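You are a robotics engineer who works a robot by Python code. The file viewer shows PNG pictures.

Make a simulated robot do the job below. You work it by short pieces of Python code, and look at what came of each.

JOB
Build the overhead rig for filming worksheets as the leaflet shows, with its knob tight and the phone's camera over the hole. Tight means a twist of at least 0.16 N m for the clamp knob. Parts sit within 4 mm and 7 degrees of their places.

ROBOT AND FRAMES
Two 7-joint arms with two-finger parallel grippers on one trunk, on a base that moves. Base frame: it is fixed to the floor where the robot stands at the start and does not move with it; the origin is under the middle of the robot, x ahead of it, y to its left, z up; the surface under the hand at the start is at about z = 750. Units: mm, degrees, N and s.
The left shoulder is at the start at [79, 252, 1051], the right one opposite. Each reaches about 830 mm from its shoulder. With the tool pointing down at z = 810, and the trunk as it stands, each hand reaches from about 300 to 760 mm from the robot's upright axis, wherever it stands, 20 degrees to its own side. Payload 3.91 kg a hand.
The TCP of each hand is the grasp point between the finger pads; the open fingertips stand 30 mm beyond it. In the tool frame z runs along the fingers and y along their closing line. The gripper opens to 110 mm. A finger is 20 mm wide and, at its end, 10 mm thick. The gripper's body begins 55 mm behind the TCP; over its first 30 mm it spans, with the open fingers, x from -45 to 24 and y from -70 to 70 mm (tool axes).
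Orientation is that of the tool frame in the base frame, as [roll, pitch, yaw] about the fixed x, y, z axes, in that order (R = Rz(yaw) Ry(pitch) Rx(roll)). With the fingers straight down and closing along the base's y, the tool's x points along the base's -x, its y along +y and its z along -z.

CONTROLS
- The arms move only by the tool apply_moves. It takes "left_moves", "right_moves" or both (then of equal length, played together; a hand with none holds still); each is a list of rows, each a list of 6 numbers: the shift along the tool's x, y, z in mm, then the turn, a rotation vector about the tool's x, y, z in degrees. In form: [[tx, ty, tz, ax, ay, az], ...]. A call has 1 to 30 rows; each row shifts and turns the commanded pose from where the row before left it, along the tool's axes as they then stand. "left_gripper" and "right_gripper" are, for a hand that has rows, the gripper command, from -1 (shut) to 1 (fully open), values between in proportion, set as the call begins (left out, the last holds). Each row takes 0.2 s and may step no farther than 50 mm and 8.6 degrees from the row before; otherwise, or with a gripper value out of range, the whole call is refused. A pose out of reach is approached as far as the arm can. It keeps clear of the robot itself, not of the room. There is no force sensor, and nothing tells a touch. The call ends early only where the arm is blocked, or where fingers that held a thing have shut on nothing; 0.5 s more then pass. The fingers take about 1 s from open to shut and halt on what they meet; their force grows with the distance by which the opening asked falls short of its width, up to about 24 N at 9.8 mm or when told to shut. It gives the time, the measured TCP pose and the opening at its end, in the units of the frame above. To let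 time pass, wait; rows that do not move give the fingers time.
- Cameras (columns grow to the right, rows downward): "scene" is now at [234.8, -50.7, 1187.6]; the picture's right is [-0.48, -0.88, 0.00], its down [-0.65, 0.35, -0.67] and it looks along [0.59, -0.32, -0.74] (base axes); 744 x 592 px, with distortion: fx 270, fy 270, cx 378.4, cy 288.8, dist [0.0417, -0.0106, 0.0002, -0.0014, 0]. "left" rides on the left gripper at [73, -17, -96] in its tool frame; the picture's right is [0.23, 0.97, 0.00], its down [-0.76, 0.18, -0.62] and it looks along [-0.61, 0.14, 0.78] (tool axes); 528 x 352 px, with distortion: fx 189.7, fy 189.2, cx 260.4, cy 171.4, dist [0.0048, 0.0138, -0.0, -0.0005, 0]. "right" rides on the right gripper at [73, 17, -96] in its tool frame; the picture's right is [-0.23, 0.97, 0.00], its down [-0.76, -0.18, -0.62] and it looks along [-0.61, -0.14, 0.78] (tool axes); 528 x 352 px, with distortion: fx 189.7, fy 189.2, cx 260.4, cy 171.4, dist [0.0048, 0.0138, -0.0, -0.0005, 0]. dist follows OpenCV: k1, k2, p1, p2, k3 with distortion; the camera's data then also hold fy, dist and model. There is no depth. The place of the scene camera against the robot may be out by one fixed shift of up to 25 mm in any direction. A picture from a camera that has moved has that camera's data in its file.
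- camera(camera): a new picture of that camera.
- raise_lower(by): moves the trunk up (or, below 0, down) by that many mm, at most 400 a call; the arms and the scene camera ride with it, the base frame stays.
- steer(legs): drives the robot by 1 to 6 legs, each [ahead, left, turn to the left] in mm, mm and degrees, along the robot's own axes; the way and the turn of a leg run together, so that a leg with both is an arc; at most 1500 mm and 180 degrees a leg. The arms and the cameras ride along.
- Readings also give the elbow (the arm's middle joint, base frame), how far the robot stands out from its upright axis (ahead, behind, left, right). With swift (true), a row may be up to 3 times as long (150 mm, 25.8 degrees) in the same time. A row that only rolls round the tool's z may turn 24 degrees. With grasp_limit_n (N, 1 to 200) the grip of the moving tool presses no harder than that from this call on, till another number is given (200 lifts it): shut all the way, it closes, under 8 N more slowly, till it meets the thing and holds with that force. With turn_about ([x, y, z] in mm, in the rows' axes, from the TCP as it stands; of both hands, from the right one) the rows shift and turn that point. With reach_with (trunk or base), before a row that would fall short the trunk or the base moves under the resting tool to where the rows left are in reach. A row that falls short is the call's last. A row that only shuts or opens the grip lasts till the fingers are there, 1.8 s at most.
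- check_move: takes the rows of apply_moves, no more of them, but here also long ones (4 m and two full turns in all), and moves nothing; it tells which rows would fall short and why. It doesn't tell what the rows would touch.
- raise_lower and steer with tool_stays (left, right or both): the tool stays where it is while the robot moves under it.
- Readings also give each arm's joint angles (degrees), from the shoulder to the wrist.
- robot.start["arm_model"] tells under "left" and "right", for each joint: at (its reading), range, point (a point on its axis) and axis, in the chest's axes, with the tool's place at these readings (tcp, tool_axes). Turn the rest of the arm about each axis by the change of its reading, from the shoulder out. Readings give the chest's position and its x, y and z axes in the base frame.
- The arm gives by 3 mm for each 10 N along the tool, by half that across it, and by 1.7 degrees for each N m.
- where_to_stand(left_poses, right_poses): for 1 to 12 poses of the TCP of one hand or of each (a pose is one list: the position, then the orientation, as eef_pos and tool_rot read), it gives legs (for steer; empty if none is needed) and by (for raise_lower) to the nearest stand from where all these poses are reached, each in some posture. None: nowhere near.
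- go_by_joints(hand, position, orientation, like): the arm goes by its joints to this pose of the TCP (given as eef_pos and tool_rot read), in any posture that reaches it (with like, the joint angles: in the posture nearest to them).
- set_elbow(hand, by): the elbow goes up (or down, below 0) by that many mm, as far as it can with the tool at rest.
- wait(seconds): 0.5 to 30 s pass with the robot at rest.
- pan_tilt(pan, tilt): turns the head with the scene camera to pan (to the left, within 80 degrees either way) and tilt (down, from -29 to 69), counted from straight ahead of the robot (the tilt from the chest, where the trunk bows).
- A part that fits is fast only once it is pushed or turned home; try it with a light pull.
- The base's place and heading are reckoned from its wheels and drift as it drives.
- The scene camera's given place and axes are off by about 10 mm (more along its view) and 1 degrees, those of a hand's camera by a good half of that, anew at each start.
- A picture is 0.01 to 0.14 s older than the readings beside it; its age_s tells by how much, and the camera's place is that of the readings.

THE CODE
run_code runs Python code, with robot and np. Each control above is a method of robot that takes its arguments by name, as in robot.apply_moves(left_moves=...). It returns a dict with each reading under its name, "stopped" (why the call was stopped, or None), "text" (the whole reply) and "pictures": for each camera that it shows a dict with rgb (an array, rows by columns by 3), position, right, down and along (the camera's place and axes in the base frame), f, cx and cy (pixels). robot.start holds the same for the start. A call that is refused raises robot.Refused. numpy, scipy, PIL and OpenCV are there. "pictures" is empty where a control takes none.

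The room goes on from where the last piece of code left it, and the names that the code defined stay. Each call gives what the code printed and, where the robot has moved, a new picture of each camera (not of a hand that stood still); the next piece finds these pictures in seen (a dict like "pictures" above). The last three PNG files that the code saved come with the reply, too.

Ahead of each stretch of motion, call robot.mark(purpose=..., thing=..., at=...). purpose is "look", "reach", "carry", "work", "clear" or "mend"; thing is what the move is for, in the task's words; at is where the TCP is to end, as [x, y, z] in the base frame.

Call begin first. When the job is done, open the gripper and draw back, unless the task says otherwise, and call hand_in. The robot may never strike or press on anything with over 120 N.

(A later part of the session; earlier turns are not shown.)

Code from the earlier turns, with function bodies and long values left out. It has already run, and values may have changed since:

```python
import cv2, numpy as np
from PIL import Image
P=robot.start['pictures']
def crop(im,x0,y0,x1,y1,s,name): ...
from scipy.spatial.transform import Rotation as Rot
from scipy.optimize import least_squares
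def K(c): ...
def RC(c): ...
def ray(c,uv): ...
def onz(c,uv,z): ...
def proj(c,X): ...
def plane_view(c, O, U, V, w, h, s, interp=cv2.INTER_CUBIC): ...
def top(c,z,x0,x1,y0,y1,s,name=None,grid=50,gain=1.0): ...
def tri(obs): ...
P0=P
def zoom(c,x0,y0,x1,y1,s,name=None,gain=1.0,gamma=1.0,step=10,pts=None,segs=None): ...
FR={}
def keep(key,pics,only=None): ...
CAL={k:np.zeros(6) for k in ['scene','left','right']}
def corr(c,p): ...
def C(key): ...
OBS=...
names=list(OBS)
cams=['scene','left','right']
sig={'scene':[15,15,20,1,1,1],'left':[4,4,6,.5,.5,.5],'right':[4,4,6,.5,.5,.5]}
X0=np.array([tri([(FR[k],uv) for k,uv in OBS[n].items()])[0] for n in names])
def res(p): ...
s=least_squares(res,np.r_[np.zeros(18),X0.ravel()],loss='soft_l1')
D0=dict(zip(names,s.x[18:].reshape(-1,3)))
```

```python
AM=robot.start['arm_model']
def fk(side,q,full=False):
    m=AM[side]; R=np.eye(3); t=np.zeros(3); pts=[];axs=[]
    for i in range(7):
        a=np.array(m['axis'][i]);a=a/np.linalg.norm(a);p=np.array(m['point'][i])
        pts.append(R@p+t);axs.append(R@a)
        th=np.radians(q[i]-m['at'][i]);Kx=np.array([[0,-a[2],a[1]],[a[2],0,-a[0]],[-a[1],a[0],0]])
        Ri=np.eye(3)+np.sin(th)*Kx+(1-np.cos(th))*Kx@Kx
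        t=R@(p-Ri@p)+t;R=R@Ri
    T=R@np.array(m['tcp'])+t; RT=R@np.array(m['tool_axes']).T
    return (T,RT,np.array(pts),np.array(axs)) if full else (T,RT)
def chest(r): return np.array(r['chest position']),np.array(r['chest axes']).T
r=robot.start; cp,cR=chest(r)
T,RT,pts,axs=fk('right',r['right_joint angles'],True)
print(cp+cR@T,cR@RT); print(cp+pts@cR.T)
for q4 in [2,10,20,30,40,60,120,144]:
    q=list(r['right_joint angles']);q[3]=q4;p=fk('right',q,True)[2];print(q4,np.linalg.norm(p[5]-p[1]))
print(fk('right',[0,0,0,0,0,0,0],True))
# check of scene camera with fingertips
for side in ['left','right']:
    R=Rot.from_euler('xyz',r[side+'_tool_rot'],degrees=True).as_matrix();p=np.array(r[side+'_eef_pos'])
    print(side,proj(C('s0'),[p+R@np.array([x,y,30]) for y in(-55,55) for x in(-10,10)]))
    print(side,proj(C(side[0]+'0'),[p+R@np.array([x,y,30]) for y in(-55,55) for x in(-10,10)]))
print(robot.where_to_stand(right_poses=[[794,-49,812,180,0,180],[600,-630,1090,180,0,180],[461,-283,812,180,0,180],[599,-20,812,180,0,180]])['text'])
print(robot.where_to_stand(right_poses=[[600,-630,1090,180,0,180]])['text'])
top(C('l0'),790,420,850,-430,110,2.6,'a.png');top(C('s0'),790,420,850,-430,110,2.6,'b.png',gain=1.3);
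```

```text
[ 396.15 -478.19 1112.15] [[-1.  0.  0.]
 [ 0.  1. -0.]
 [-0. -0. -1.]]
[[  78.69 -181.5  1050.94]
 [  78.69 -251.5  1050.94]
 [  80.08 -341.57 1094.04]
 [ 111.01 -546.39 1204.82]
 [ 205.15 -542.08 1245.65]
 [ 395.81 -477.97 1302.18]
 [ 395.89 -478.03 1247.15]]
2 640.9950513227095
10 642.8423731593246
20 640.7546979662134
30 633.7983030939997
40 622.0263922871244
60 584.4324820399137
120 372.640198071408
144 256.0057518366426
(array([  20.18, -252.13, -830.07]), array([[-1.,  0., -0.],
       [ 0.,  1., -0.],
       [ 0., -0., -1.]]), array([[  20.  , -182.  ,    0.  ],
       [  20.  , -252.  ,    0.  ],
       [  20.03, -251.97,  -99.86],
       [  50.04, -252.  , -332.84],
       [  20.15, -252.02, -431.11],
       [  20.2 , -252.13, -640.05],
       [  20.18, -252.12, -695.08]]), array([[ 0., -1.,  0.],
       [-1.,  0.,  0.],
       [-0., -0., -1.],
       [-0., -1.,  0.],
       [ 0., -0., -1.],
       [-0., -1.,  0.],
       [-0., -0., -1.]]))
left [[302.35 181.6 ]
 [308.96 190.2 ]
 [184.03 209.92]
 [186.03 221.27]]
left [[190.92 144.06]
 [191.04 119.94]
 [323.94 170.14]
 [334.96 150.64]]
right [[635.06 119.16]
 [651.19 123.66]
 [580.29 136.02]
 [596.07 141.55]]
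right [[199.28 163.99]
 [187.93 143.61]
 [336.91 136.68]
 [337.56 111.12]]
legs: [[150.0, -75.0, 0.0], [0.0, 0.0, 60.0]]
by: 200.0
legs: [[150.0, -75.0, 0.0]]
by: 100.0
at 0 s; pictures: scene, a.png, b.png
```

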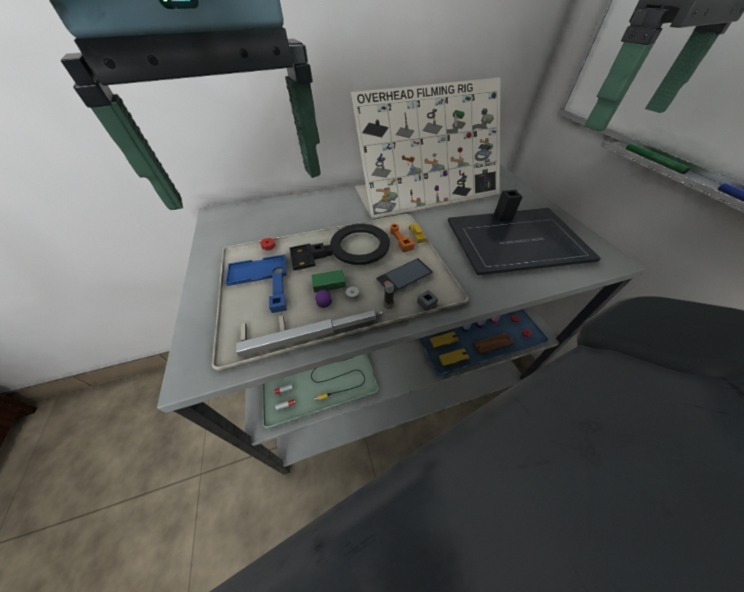

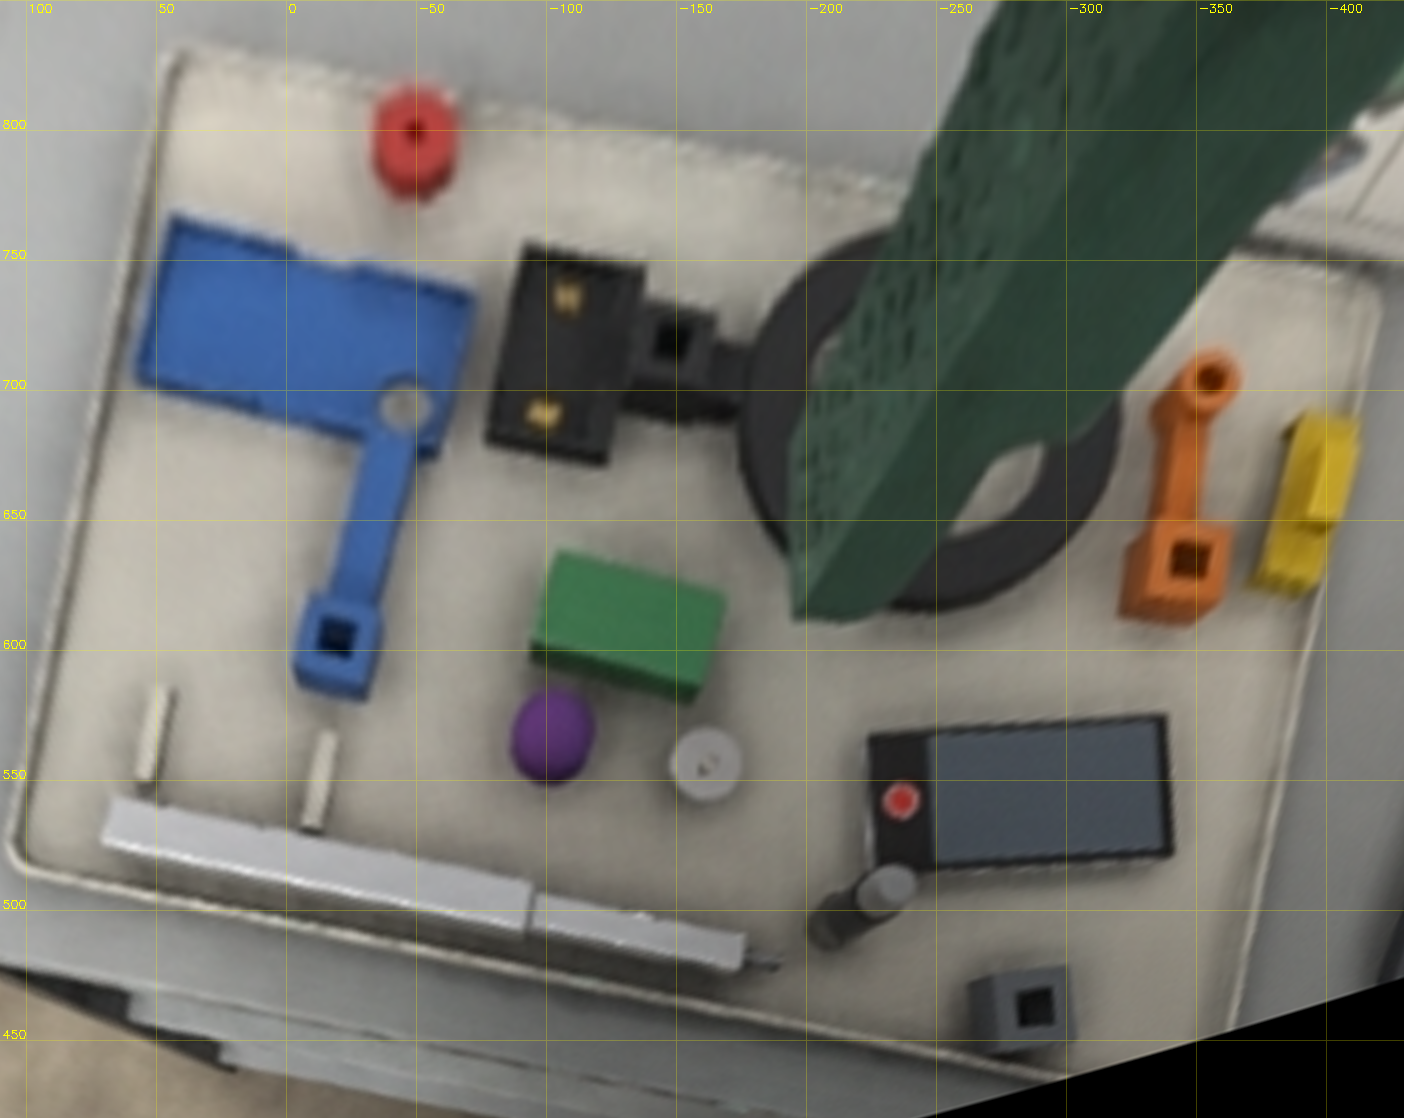

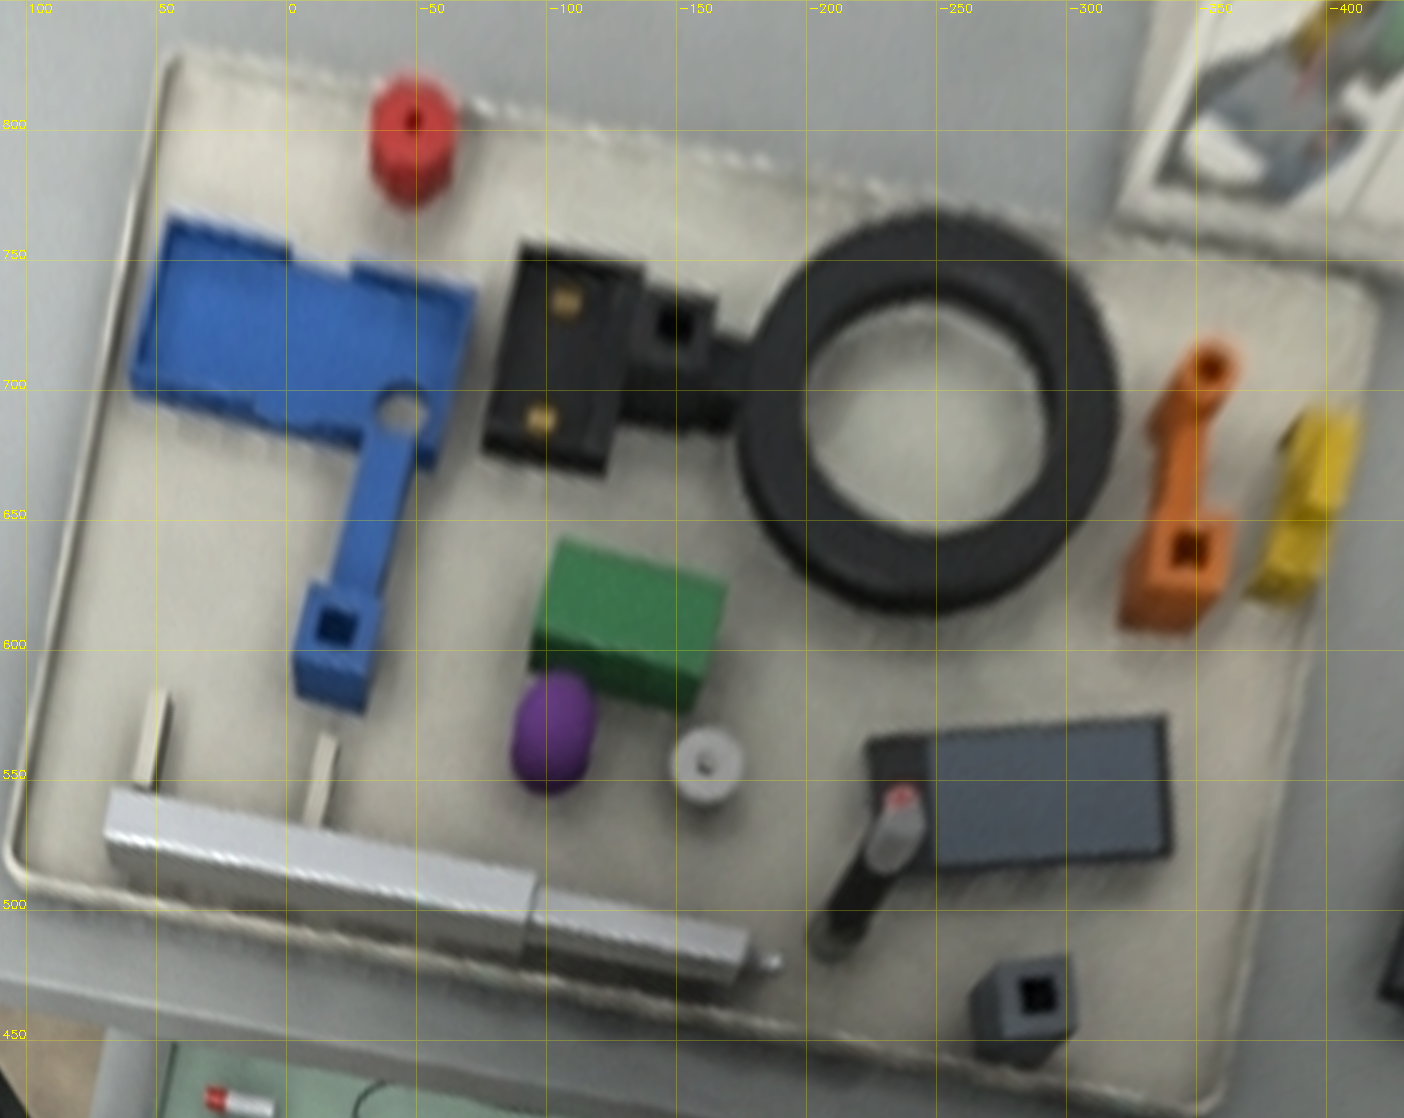

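```python
zoom(P0['scene'],40,0,340,230,5,'a.png',step=10,gamma=.6)
zoom(P0['left'],0,90,528,352,3,'b.png',step=20,gamma=.6)
zoom(P0['right'],0,90,528,352,3,'c.png',step=20,gamma=.6);
```

```text
at 0 s; pictures: a.png, b.png, c.png
```

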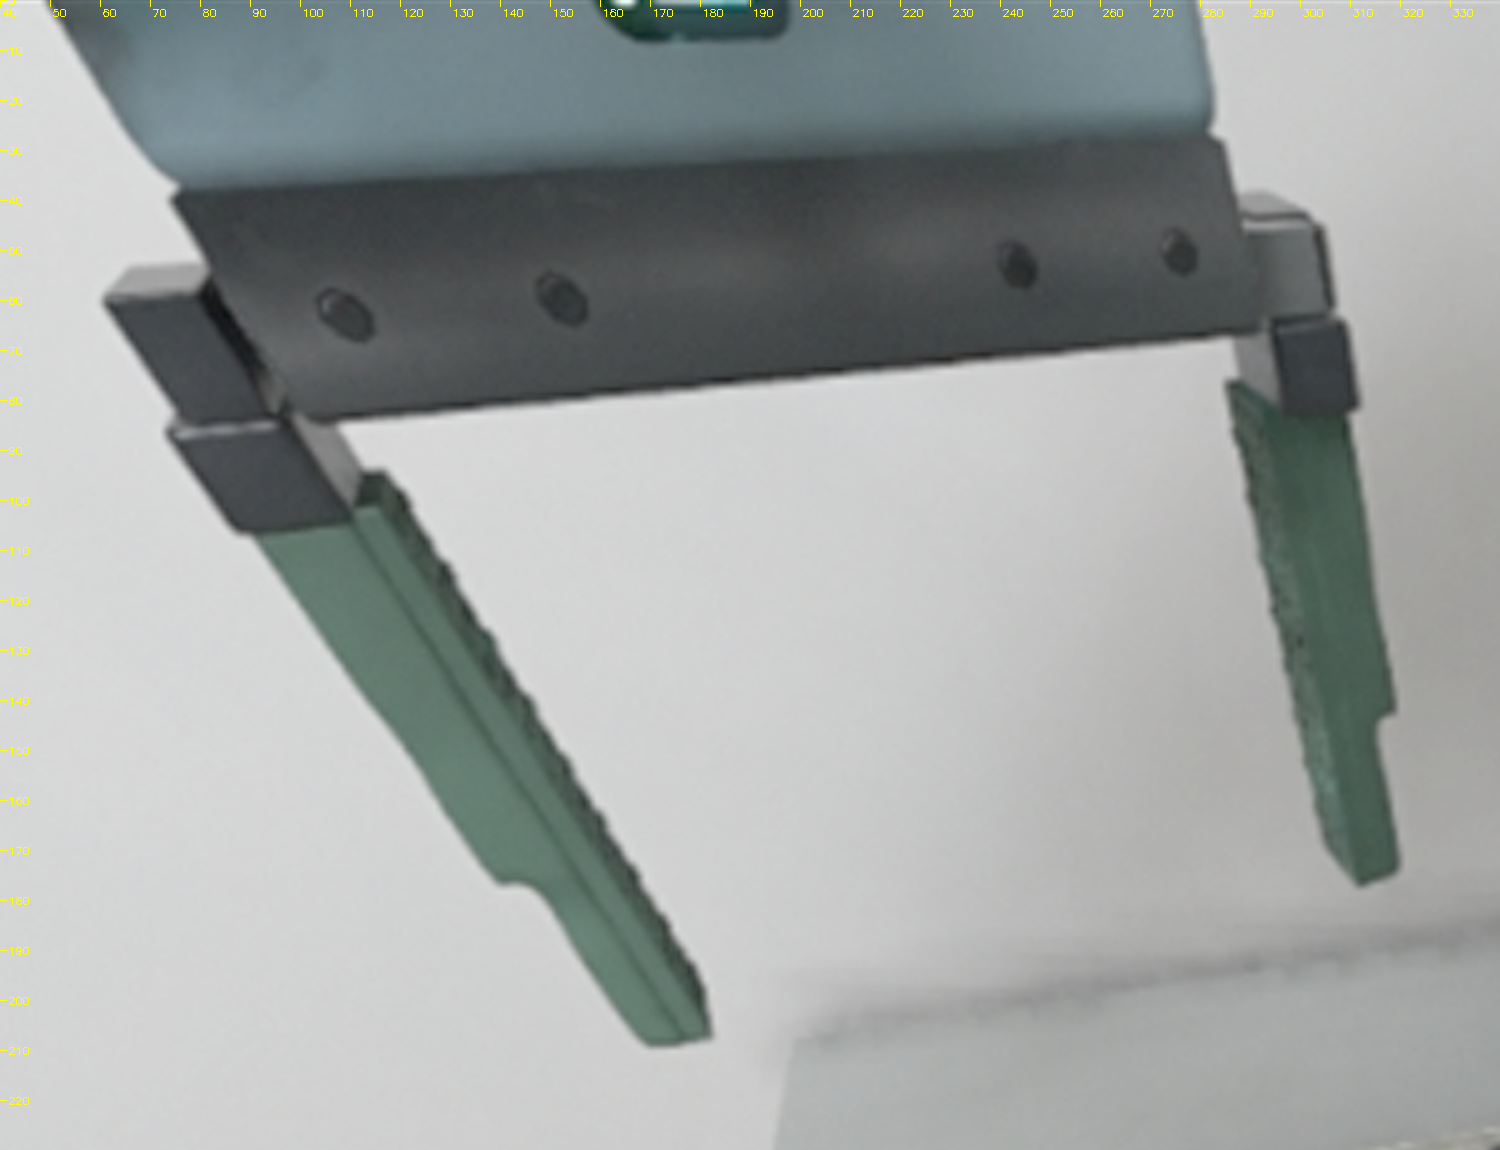

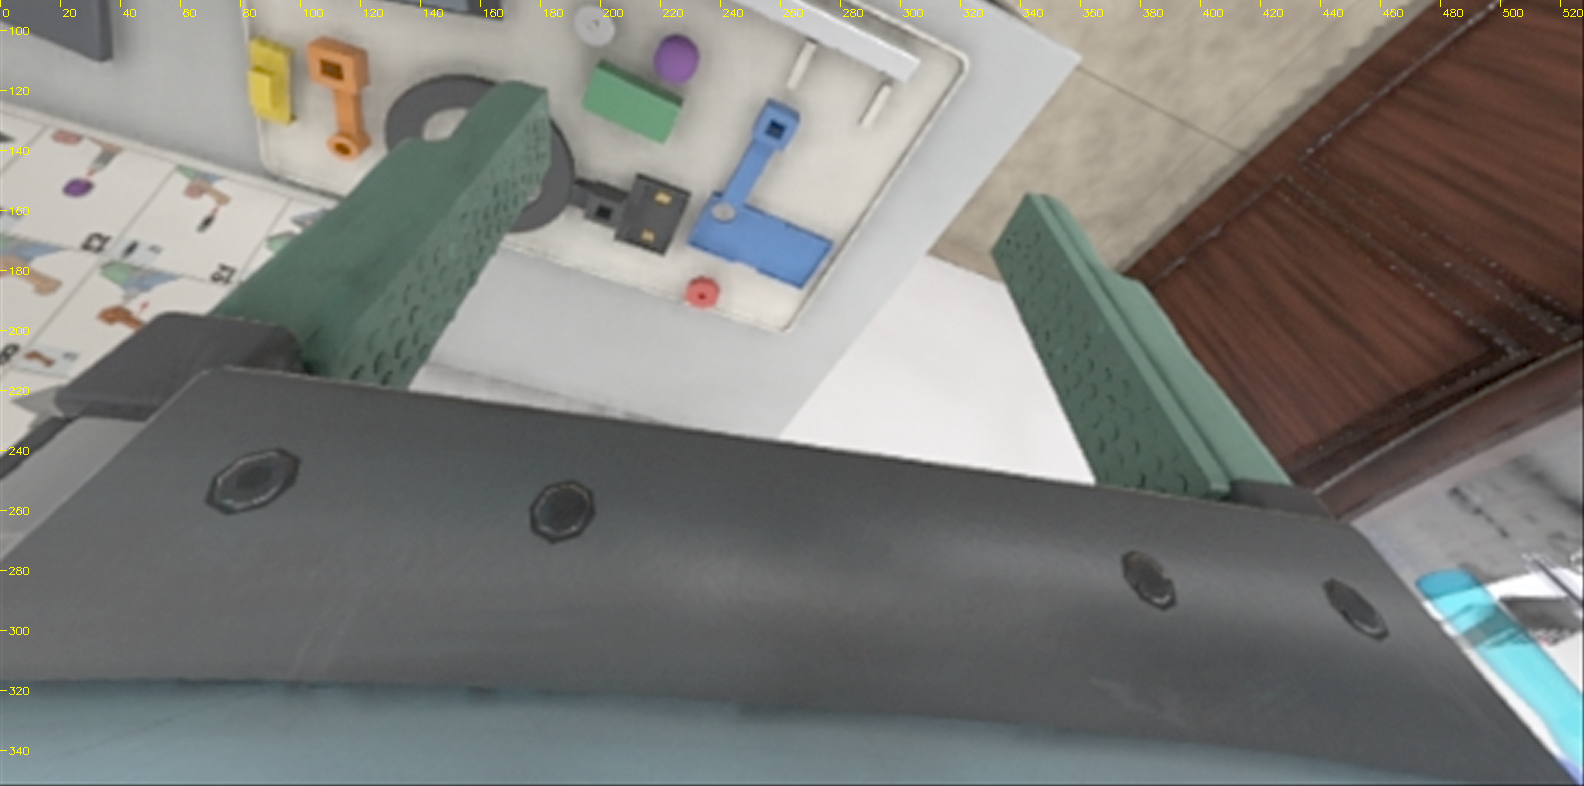

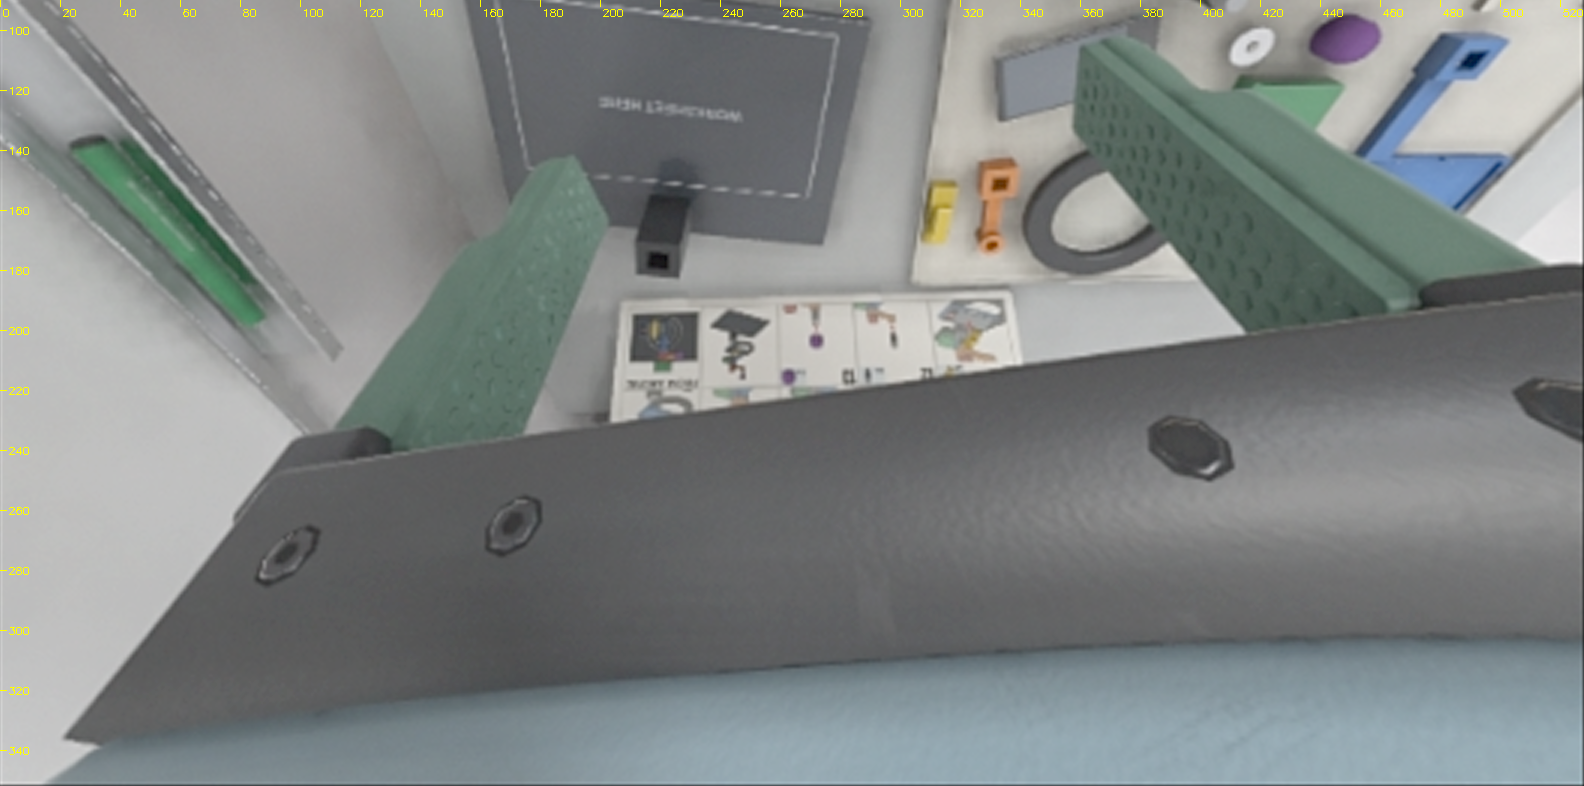

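```python
def pose(r,side='right'): return np.array(r[side+'_eef_pos'],float),Rot.from_euler('xyz',r[side+'_tool_rot'],degrees=True).as_matrix()
TO=[('l0','left',{'s-2':(84.3,250.3),'s-1':(187.3,260.3),'s+1':(382.7,283),'s+2':(452,292.7),'f-+':(182.3,119.7),'f--':(183,145),'f++':(342.3,154.3),'f+-':(330.3,173.3)}),
('r0','right',{'s-2':(95.7,275),'s-1':(171,265),'s+1':(397,239),'f-+':(191,142),'f--':(202.7,163),'f++':(359.7,105.3),'f+-':(358,133.7)}),
('s0','left',{'s+2':(109.2,62.8),'s+1':(152.4,59.6),'s-1':(243.4,52.6),'s-2':(276,50.2),'f++':(182.4,207.4),'f-+':(311.8,177.2),'f--':(305.4,168.6)}),
('s0','right',{'f--':(644.75,108.25),'f-+':(660,112.5),'f++':(605,129.5)})]
def gfeat(n,g):
    sg=1 if n[1]=='+' else -1
    if n[0]=='s': return np.array([g[0],sg*g[int(n[2])],g[3]])
    return np.array([(1 if n[2]=='+' else -1)*g[4],sg*g[6],g[5]])
g0=np.array([22,24,44,-65,9.5,30,55.])
def res2(p):
    g=p[-7:]; r=list(res(p[:-7])); cal={k:p[6*i:6*i+6] for i,k in enumerate(cams)}
    for k,side,d in TO:
        c=corr(FR[k],cal[FR[k]['cam']]); t,R=pose(robot.start,side)
        for n,uv in d.items(): r+=list((proj(c,t+R@gfeat(n,g))[0]-uv)/.7)
    r+=[(g[5]-30)/.5,(g[6]-55)/.3]
    return np.array(r)
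sig={'scene':[15,15,20,1,1,1],'left':[5,5,8,.6,.6,.6],'right':[5,5,8,.6,.6,.6]}
s=least_squares(res2,np.r_[s.x[:18+3*len(names)],g0],loss='soft_l1')
print(s.x[:18].reshape(3,6),np.std(s.fun),s.x[-7:]);print(s.fun[-52:])
for i,k in enumerate(cams): CAL[k]=s.x[6*i:6*i+6]
D0=dict(zip(names,s.x[18:-7].reshape(-1,3)));G0=s.x[-7:]
for n in names: print(n,D0[n])
for side in ['left','right']:
    t,R=pose(robot.start,side);c=FR[side[0]+'0'];print(R.T@(c['position']-t),(R.T@RC(c)).round(4).tolist())
    rr=robot.camera(camera=side);c=rr['pictures'][side];print(rr['text'],c['position'],c['right'].tolist())
```

```text
[[ -5.66  15.84 -30.68  -0.82   0.07   0.42]
 [ -0.7   -4.7   11.72  -0.05   0.04  -0.31]
 [ -6.88   1.75  16.11  -0.57  -0.16   0.17]] 0.5447998763728811 [ 23.86  25.02  45.61 -63.39   9.47  29.95  55.54]
[-0.01  0.14 -0.34  0.11  0.1  -0.17 -0.02 -0.23  0.3   0.24  0.15  0.07  0.09 -0.62  0.05  0.53 -0.14  0.08  0.11  0.11 -0.21 -0.08  0.51  0.18  0.16  0.66
  0.96  0.11 -0.58 -1.12  0.08 -0.04  0.21 -0.18  0.14  0.16 -0.12 -0.03  0.22 -0.17 -0.95 -0.19 -1.18  0.77  0.24  0.38  1.15  0.11 -0.09  0.26 -0.11  1.8 ]
spacer [ 469.91 -287.42  774.6 ]
or_sq [ 643.7  -347.64  772.98]
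or_rd [ 713.56 -355.82  773.56]
washer [ 567.53 -162.17  764.09]
blue [612.43 -16.21 774.11]
knob [817.28 -46.16 767.61]
ringhub [ 727.38 -146.37  776.53]
gold_n [711.6  -97.84 757.78]
gold_f [ 756.05 -107.01  760.34]
ph_fr [ 587.8  -344.36  764.43]
ph_nr [ 532.75 -347.46  764.46]
ph_fl [ 579.16 -226.47  764.42]
d_bl [ 625.25 -515.5   763.83]
d_fl [ 486.43 -464.36  763.86]
d_fr [ 398.74 -698.63  763.91]
socket [ 613.16 -644.86  833.62]
mk_f [ 526.75 -880.58  927.16]
mk_n [ 394.74 -849.33  930.7 ]
t_fr [ 312.94 -790.21  747.69]
t_fl [510.29 203.28 747.7 ]
p13 [ 782.61 -541.03  797.65]
[ 73.03 -18.75 -96.47] [[0.2252, -0.7609, -0.6085], [0.9743, 0.1761, 0.1403], [0.0004, -0.6244, 0.7811]]
taken [ 401.7  -60.2 1199.9] [-0.2286, 0.9735, -0.0]
[ 73.53  15.67 -96.  ] [[-0.2257, -0.761, -0.6082], [0.9742, -0.1761, -0.1412], [0.0004, -0.6244, 0.7811]]
taken [ 321.8 -461.8 1207.7] [0.2274, 0.9738, -0.0004]
at 0 s; pictures: none, as the robot has not moved
```

```python
for x in [800,850,900,950,1000,1100,1200]:
    print(x,robot.where_to_stand(right_poses=[[x,-250,900,180,0,180]])['text'].replace('\n',' '))
r=robot.check_move(right_moves=[[-300,0,0,0,0,0]]);print(r)
r=robot.check_move(right_moves=[[-100,0,0,0,0,0]]);print(r)
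```

```text
800 legs: [[150.0, 0.0, 0.0], [0.0, 0.0, 15.0]] by: 0.0
850 legs: [[150.0, 0.0, 0.0], [0.0, 0.0, 30.0]] by: 0.0
900 legs: [[150.0, -75.0, 0.0], [0.0, 0.0, 60.0]] by: 0.0
950 legs: [[825.0, 450.0, 0.0]] by: 0.0
1000 legs: [[825.0, 450.0, 0.0]] by: 0.0
1100 legs: [[825.0, 450.0, 0.0]] by: 0.0
1200 legs: [[825.0, 450.0, 0.0]] by: 0.0
{'stopped': None, 'text': 'right hand would fall short: row 1 (row 1: joint 2 at its end (1 is at the shoulder); short by 78.0 mm and 0.0 degrees; no clear posture reaches the last pose from here; it does with the base 200.0 mm ahead and 0.0 to the left; with reach_with the robot looks for a place from which the rows are in reach)', 'right hand would fall short': 'row 1 (row 1: joint 2 at its end (1 is at the shoulder); short by 78.0 mm and 0.0 degrees; no clear posture reaches the last pose from here; it does with the base 200.0 mm ahead and 0.0 to the left; with reach_with the robot looks for a place from which the rows are in reach)', 'pictures': {}}
{'stopped': None, 'text': 'every row is in reach', 'every row is in reach': '', 'pictures': {}}
at 0 s; pictures: scene
```

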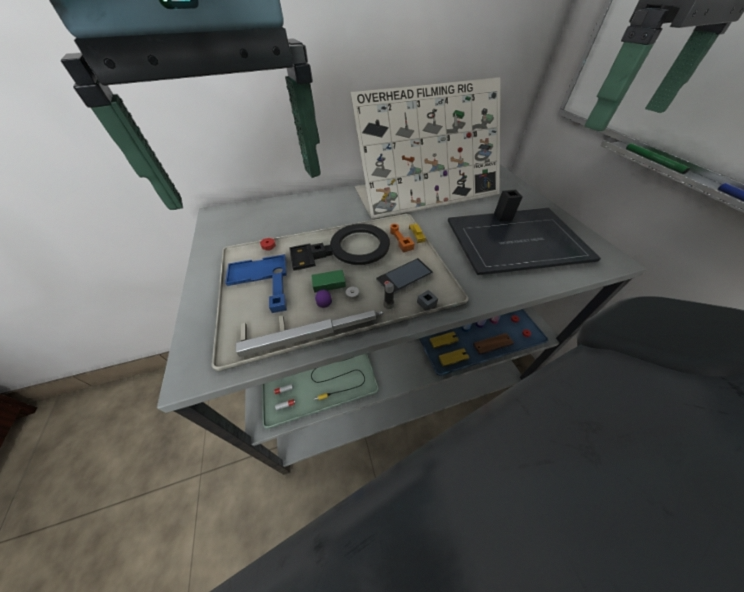

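```python
def Rx(a): a=np.radians(a);c,s_=np.cos(a),np.sin(a);return np.array([[1,0,0],[0,c,-s_],[0,s_,c]])
def Ry(a): a=np.radians(a);c,s_=np.cos(a),np.sin(a);return np.array([[c,0,s_],[0,1,0],[-s_,0,c]])
def Rz(a): a=np.radians(a);c,s_=np.cos(a),np.sin(a);return np.array([[c,-s_,0],[s_,c,0],[0,0,1]])
def TR(yaw,tilt=0):
    # tool x (camera side) toward azimuth yaw; fingers tilted by tilt toward that azimuth
    return Rz(yaw)@Ry(-tilt)@np.diag([1.,-1,-1])
RNG=np.array(AM['right']['range'])
wrap=lambda a:(np.array(a)+180)%360-180
R0t=np.diag([-1.,1,-1])
def ik(T,R,psis=np.arange(-180,180,10)):
    # right arm, chest frame; returns list of (q, psi, elbow)
    S=np.array([20,-252,0.]);W=T-190*R[:,2];d=W-S;L=np.linalg.norm(d)
    a=np.hypot(30,333);b=np.hypot(30,307);c=(L*L-a*a-b*b)/(2*a*b)
    if abs(c)>1: return []
    q4=np.degrees(np.arccos(c)+np.arctan(30/333)+np.arctan(30/307))
    e0=np.array([30,0,-333.]);w0=e0+Ry(-q4)@np.array([-30,0,-307.])
    u0=w0/np.linalg.norm(w0);v0=e0-u0*(e0@u0);v0/=np.linalg.norm(v0);F0=np.stack([u0,v0,np.cross(u0,v0)],1)
    u=d/L;v1=np.array([0,0,-1.]);v1=v1-u*(v1@u);v1/=np.linalg.norm(v1);v2=-np.cross(u,v1);out=[]
    for ps in psis:
        v=v1*np.cos(np.radians(ps))+v2*np.sin(np.radians(ps));M=np.stack([u,v,np.cross(u,v)],1)@F0.T
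        A=np.degrees(np.arctan2(M[0,2],M[2,2]));B=np.degrees(np.arcsin(-M[1,2]));Cc=np.degrees(np.arctan2(M[1,0],M[1,1]))
        N=(M@Ry(-q4)).T@R@R0t.T
        a5=np.degrees(np.arctan2(N[1,2],N[0,2]));a6=np.degrees(np.arccos(np.clip(N[2,2],-1,1)));a7=np.degrees(np.arctan2(N[2,1],-N[2,0]))
        for sh in [(-A,-B,-Cc),(-A+180,180+B,-Cc+180)]:
            for wr in [(-a5,-a6,-a7),(-a5+180,a6,-a7+180)]:
                out.append((wrap([*sh,q4,*wr]),ps,S+M@e0))
    return out
def margin(q): return min((q-RNG[:,0]).min(),(RNG[:,1]-q).min())
T,RT=fk('right',robot.start['right_joint angles'])
print(sorted([(np.abs(q-robot.start['right_joint angles']).max(),q,ps) for q,ps,e in ik(T,RT,np.arange(-180,180,1))],key=lambda x:x[0])[0])
YB=-20.3; SO=np.array([613,-645,0.])
def rig(b,l,z): return SO+Rz(YB)@np.array([b,l,z])
KP={'colpick':([519,-39,770],TR(-102.5,-18)),'colhi':(rig(0,0,960),TR(YB,72)),'collo':(rig(0,0,875),TR(YB,72)),
'ringpick':([727,-146,765],TR(80,30)),'hi':(rig(0,0,1060),TR(YB,30)),'lo':(rig(0,0,940),TR(YB,30)),
'batpick':([620,-135,765],TR(-14,-10)),'bat':(rig(42,0,945),TR(YB,-10)),'bathi':(rig(42,0,1050),TR(YB,-10)),
'sppick':([470,-287,763],TR(90,30)),'blue':([612,-16,763],TR(168,10)),'bluep':(rig(0,0,1060),TR(YB+180,10)),
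'orange':([644,-348,763],TR(-7,0)),'orp':(rig(0,0,1050),TR(YB+90,0)),'washer':([567,-162,765],TR(0,10)),
'knob':([817,-46,762],TR(0,0)),'knobp':(rig(0,0,1050),TR(YB,0)),'phone':([558,-287,765],TR(93,0)),'phonep':(rig(-110,-45,1000),TR(YB+90,0)),
'mic':([500,-210,800],TR(90,20)),'micp':(rig(0,70,1080),TR(YB,20)),'foam':([572,-100,770],TR(0,20)),'foamp':(rig(0,70,1120),TR(YB,20))}
def score(x,y,h,cx,cz,pit,verbose=False):
    cR=Rz(h)@Ry(pit);cp=np.array([x,y,0])+Rz(h)@np.array([cx,0,cz]);ms={}
    for n,(g,R) in KP.items():
        T=np.array(g)-20*R[:,2]
        sol=[(min((q-RNG[:,0])[:6].min(),(RNG[:,1]-q)[:6].min(),q[3]-15),q,ps) for q,ps,e in ik(cR.T@(T-cp),cR.T@R,np.arange(0,181,15)) if q[5]>0]
        if not sol: ms[n]=-99;continue
        m,q,ps=max(sol,key=lambda x:x[0]);ms[n]=m
        if verbose: print(n,round(m),q.round(),ps)
    w=sorted(ms,key=ms.get)[:3];return [(k,round(ms[k])) for k in w]
for tr in [(62,1062,33),(40,1162,20),(0,1262,0)]:
    L=[((x,y,h),score(x,y,h,*tr)) for x in(90,120,150) for y in(-70,-20,30) for h in(10,20,30,40)]
    L.sort(key=lambda a:-a[1][0][1]);print(tr);[print(l) for l in L[:4]]
```

```text
(np.float64(0.3991978969122556), array([  31.26,  115.86,   23.6 ,   98.51,  119.79, -105.33,   18.48]), np.int64(62))
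(62, 1062, 33)
((120, -70, 10), [('mic', 2), ('sppick', 2), ('knob', 12)])
((90, -70, 20), [('mic', 0), ('sppick', 2), ('washer', 12)])
((150, -70, 10), [('mic', -4), ('sppick', -3), ('phone', 8)])
((150, -20, 10), [('mic', -4), ('sppick', 2), ('washer', 6)])
(40, 1162, 20)
((150, -20, 10), [('mic', 8), ('sppick', 15), ('knob', 18)])
((90, -20, 30), [('mic', 7), ('foam', 13), ('phonep', 13)])
((120, -20, 20), [('mic', 7), ('foam', 16), ('washer', 16)])
((120, -70, 20), [('mic', 6), ('sppick', 12), ('knob', 16)])
(0, 1262, 0)
((150, -20, 30), [('foam', 11), ('micp', 17), ('mic', 17)])
((120, -20, 40), [('foam', 8), ('micp', 8), ('foamp', 10)])
((120, -70, 40), [('micp', 7), ('foamp', 10), ('foam', 13)])
((90, -20, 40), [('bat', 5), ('knob', 6), ('foam', 11)])
at 0 s; pictures: none, as the robot has not moved
```

```python
robot.mark(purpose='reach',thing='post',at=[395,-478,1232])
r=robot.raise_lower(by=120);print(r['text'])
cp,cR=chest(r);tr=(cp[0],cp[2],np.degrees(np.arcsin(cR[0,2])));print(tr)
L=[((x,y,h),score(x,y,h,*tr)) for x in(100,120,140) for y in(-70,-45,-20,5) for h in(10,15,20,25,30)]
L.sort(key=lambda a:-a[1][0][1]-a[1][1][1]);[print(l) for l in L[:8]];
```

```text
time: 2.0
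left_eef_pos: [475.6, -42.2, 1222.2]
left_tool_rot: [-179.9, -0.2, -179.9]
left_finger_gap: 110.1
left_joint angles: [129.7, -1.5, -68.8, 67.0, 98.5, -115.0, 73.6]
left_elbow: [368.7, 215.1, 1276.6]
right_eef_pos: [395.9, -479.4, 1231.0]
right_tool_rot: [179.9, -0.1, 179.9]
right_finger_gap: 109.8
right_joint angles: [16.7, 120.6, 22.5, 94.2, 122.1, -100.9, 15.2]
right_elbow: [99.5, -530.2, 1347.1]
trunk travel left (down, up): [-433.0, 81.0]
robot x, y, heading: [1.5, -1.8, -0.1]
stands out: [523.0, 280.0, 313.0, 607.0]
chest position: [35.7, -0.4, 1180.6]
chest axes: [[0.92, 0.0001, -0.392], [0.0, 1.0, 0.0002], [0.392, -0.0001, 0.92]]
head pan, tilt: [-28.6, 47.8]
(np.float64(35.7), np.float64(1180.6), np.float64(23.079002611309107))
((100, -20, 25), [('mic', 10), ('phonep', 17), ('foam', 18)])
((120, -20, 20), [('mic', 9), ('foam', 18), ('sppick', 19)])
((140, -20, 15), [('mic', 9), ('sppick', 18), ('washer', 19)])
((140, 5, 15), [('mic', 10), ('foam', 17), ('colpick', 18)])
((100, -45, 25), [('mic', 9), ('phonep', 17), ('sppick', 18)])
((120, 5, 20), [('mic', 10), ('bathi', 15), ('foam', 17)])
((120, -45, 20), [('mic', 9), ('knob', 15), ('sppick', 16)])
((120, -20, 25), [('mic', 7), ('phonep', 15), ('foam', 15)])
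at 2 s; pictures: scene, right, left
```

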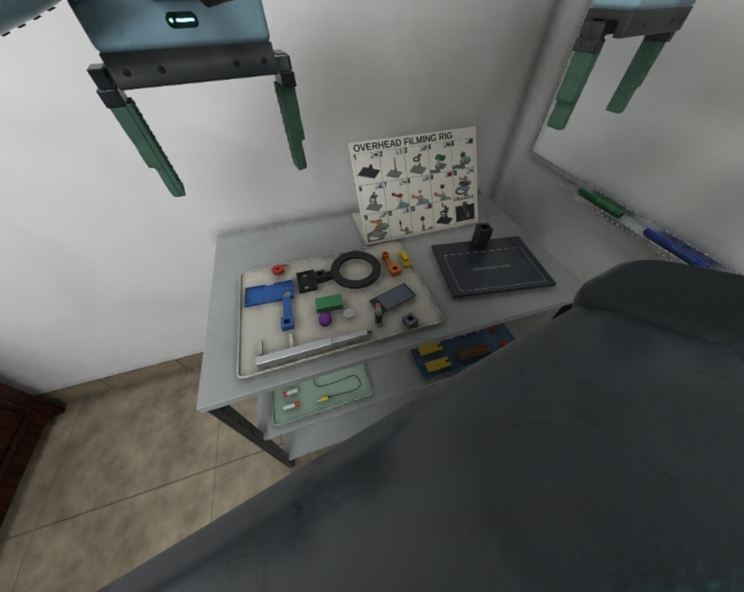

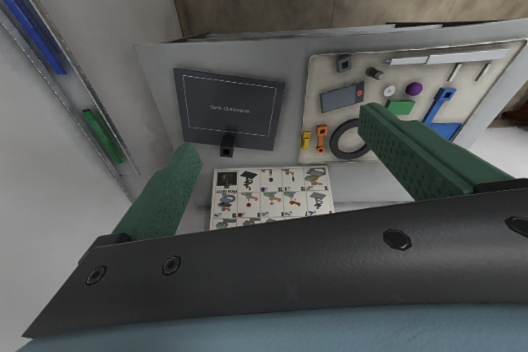

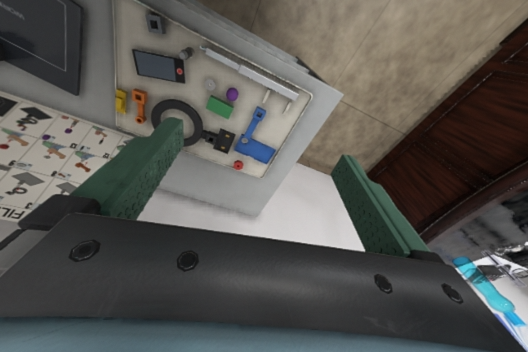

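```python
RD={}
keep(1,seen);RD[1]=r
NF=[1]
def snap(cams=('right',)):
    NF[0]+=1;k=NF[0]
    for cn in cams: keep(k,robot.camera(camera=cn)['pictures'])
    RD[k]=r;return k
robot.mark(purpose='reach',thing='post',at=[645,-380,1231])
r=robot.steer(legs=[[136,-38,15]]);print(r['stopped'])
robot.mark(purpose='look',thing='leaflet and parts',at=[645,-380,1231])
r=robot.pan_tilt(pan=-52,tilt=22);print(r['text'])
k=snap(('scene','left','right'))
for kk in(1,2):
  for side in ['left','right']:
    t,R=pose(RD[kk],side);c=FR[side[0]+str(kk)];print(R.T@(c['position']-t),(R.T@RC(c)).round(4).tolist())
```

```text
None
time: 5.2
left_eef_pos: [607.4, 60.7, 1223.8]
left_tool_rot: [-179.9, -0.2, -165.2]
left_finger_gap: 110.1
left_joint angles: [129.8, -1.5, -68.8, 67.1, 98.6, -115.0, 73.8]
left_elbow: [438.3, 280.9, 1280.6]
right_eef_pos: [640.9, -380.8, 1232.4]
right_tool_rot: [-180.0, 0.1, -165.3]
right_finger_gap: 109.8
right_joint angles: [16.8, 120.6, 22.5, 94.2, 122.1, -100.9, 15.2]
right_elbow: [368.8, -510.0, 1347.2]
trunk travel left (down, up): [-433.0, 81.0]
robot x, y, heading: [138.1, -21.6, 14.8]
stands out: [521.0, 280.0, 314.0, 607.0]
chest position: [170.2, -10.1, 1180.2]
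chest axes: [[0.8899, 0.2341, -0.3916], [-0.2544, 0.9671, 0.0], [0.3787, 0.0996, 0.9201]]
head pan, tilt: [-51.9, 22.1]
[ 72.96 -16.24 -96.02] [[0.2266, -0.7608, -0.6082], [0.974, 0.1774, 0.1411], [0.0006, -0.6243, 0.7812]]
[ 73.3   17.24 -95.34] [[-0.2256, -0.7624, -0.6065], [0.9742, -0.1759, -0.1412], [0.001, -0.6227, 0.7825]]
[ 73.53 -17.65 -94.91] [[0.2272, -0.7612, -0.6075], [0.9739, 0.177, 0.1424], [-0.0008, -0.6239, 0.7815]]
[ 72.73  16.13 -95.83] [[-0.2263, -0.763, -0.6055], [0.9741, -0.1775, -0.1404], [-0.0003, -0.6216, 0.7833]]
at 5 s; pictures: scene, right, left
```

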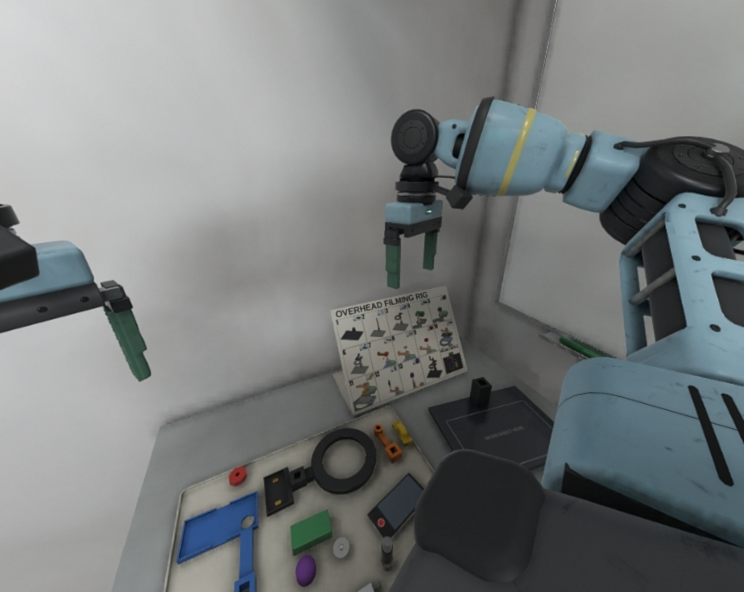

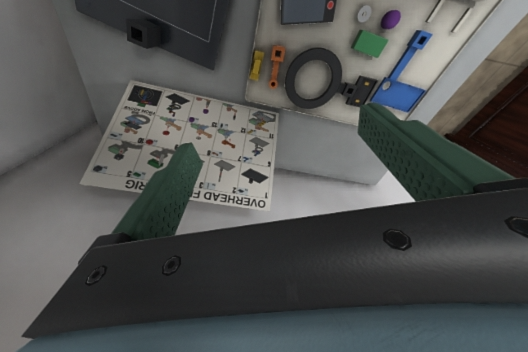

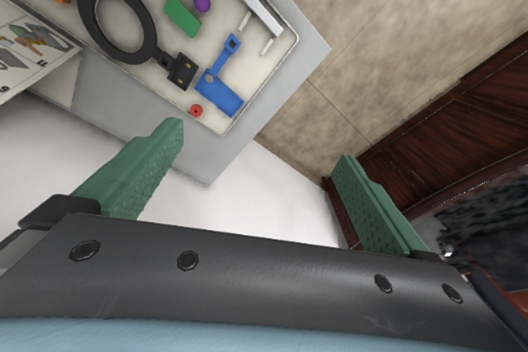

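```python
c=C('s2');print({k:v for k,v in c.items() if k!='rgb'})
t,R=pose(r)
def box(o,R,lo,hi):
    import itertools
    V=[np.array(v) for v in itertools.product(*zip(lo,hi))];S=[]
    for i in range(8):
        for j in range(i+1,8):
            if bin(i^j).count('1')==1:S.append((o+R@V[i],o+R@V[j]))
    return S
sg=box(t,R,[-45,-70,-85],[24,70,-55])+box(t,R,[-10,55,-55],[10,65,30])+box(t,R,[-10,-65,-55],[10,-55,30])
zoom(c,370,95,530,300,5,'a.png',pts=proj(c,[C('r2')['position']]),segs=sg,gamma=.7)
zoom(c,320,275,500,425,7,'b.png',gamma=.8)
zoom(C('r2'),70,0,300,220,5,'c.png',gamma=.8)
print(R.T@(C('r2')['position']-t))
for a,b in [((331,310),(270,210)),((447,286),(80,182)),((467,372),(131,81)),((354,416),(279,113))]: print(tri([(c,a),(C('r2'),b)]))
```

```text
{'position': array([ 309.91,  -48.62, 1369.05]), 'right': array([-0.61, -0.79, -0.01]), 'down': array([-0.31,  0.24, -0.92]), 'along': array([ 0.73, -0.56, -0.39]), 'f': 270.0, 'cx': 378.4, 'cy': 288.8, 'fy': 270.0, 'dist': array([ 0.04, -0.01,  0.  , -0.  ,  0.  ]), 'model': 'radial', 'age_s': 0.035, 'cam': 'scene'}
[ 63.19   6.85 -84.29]
(array([ 944.57, -358.16, 1013.06]), [array([-0.4, -0.5]), array([-0.2, -0.7])])
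(array([ 871.48, -780.17, 1002.56]), [array([-0.4, -0. ]), array([-0.7, -0.4])])
(array([ 731.01, -755.92,  728.31]), [array([-0., -0.]), array([-0., -0.])])
(array([ 800.77, -329.58,  751.47]), [array([-1.2, -0.7]), array([-0.6, -1.1])])
at 5 s; pictures: a.png, b.png, c.png
```

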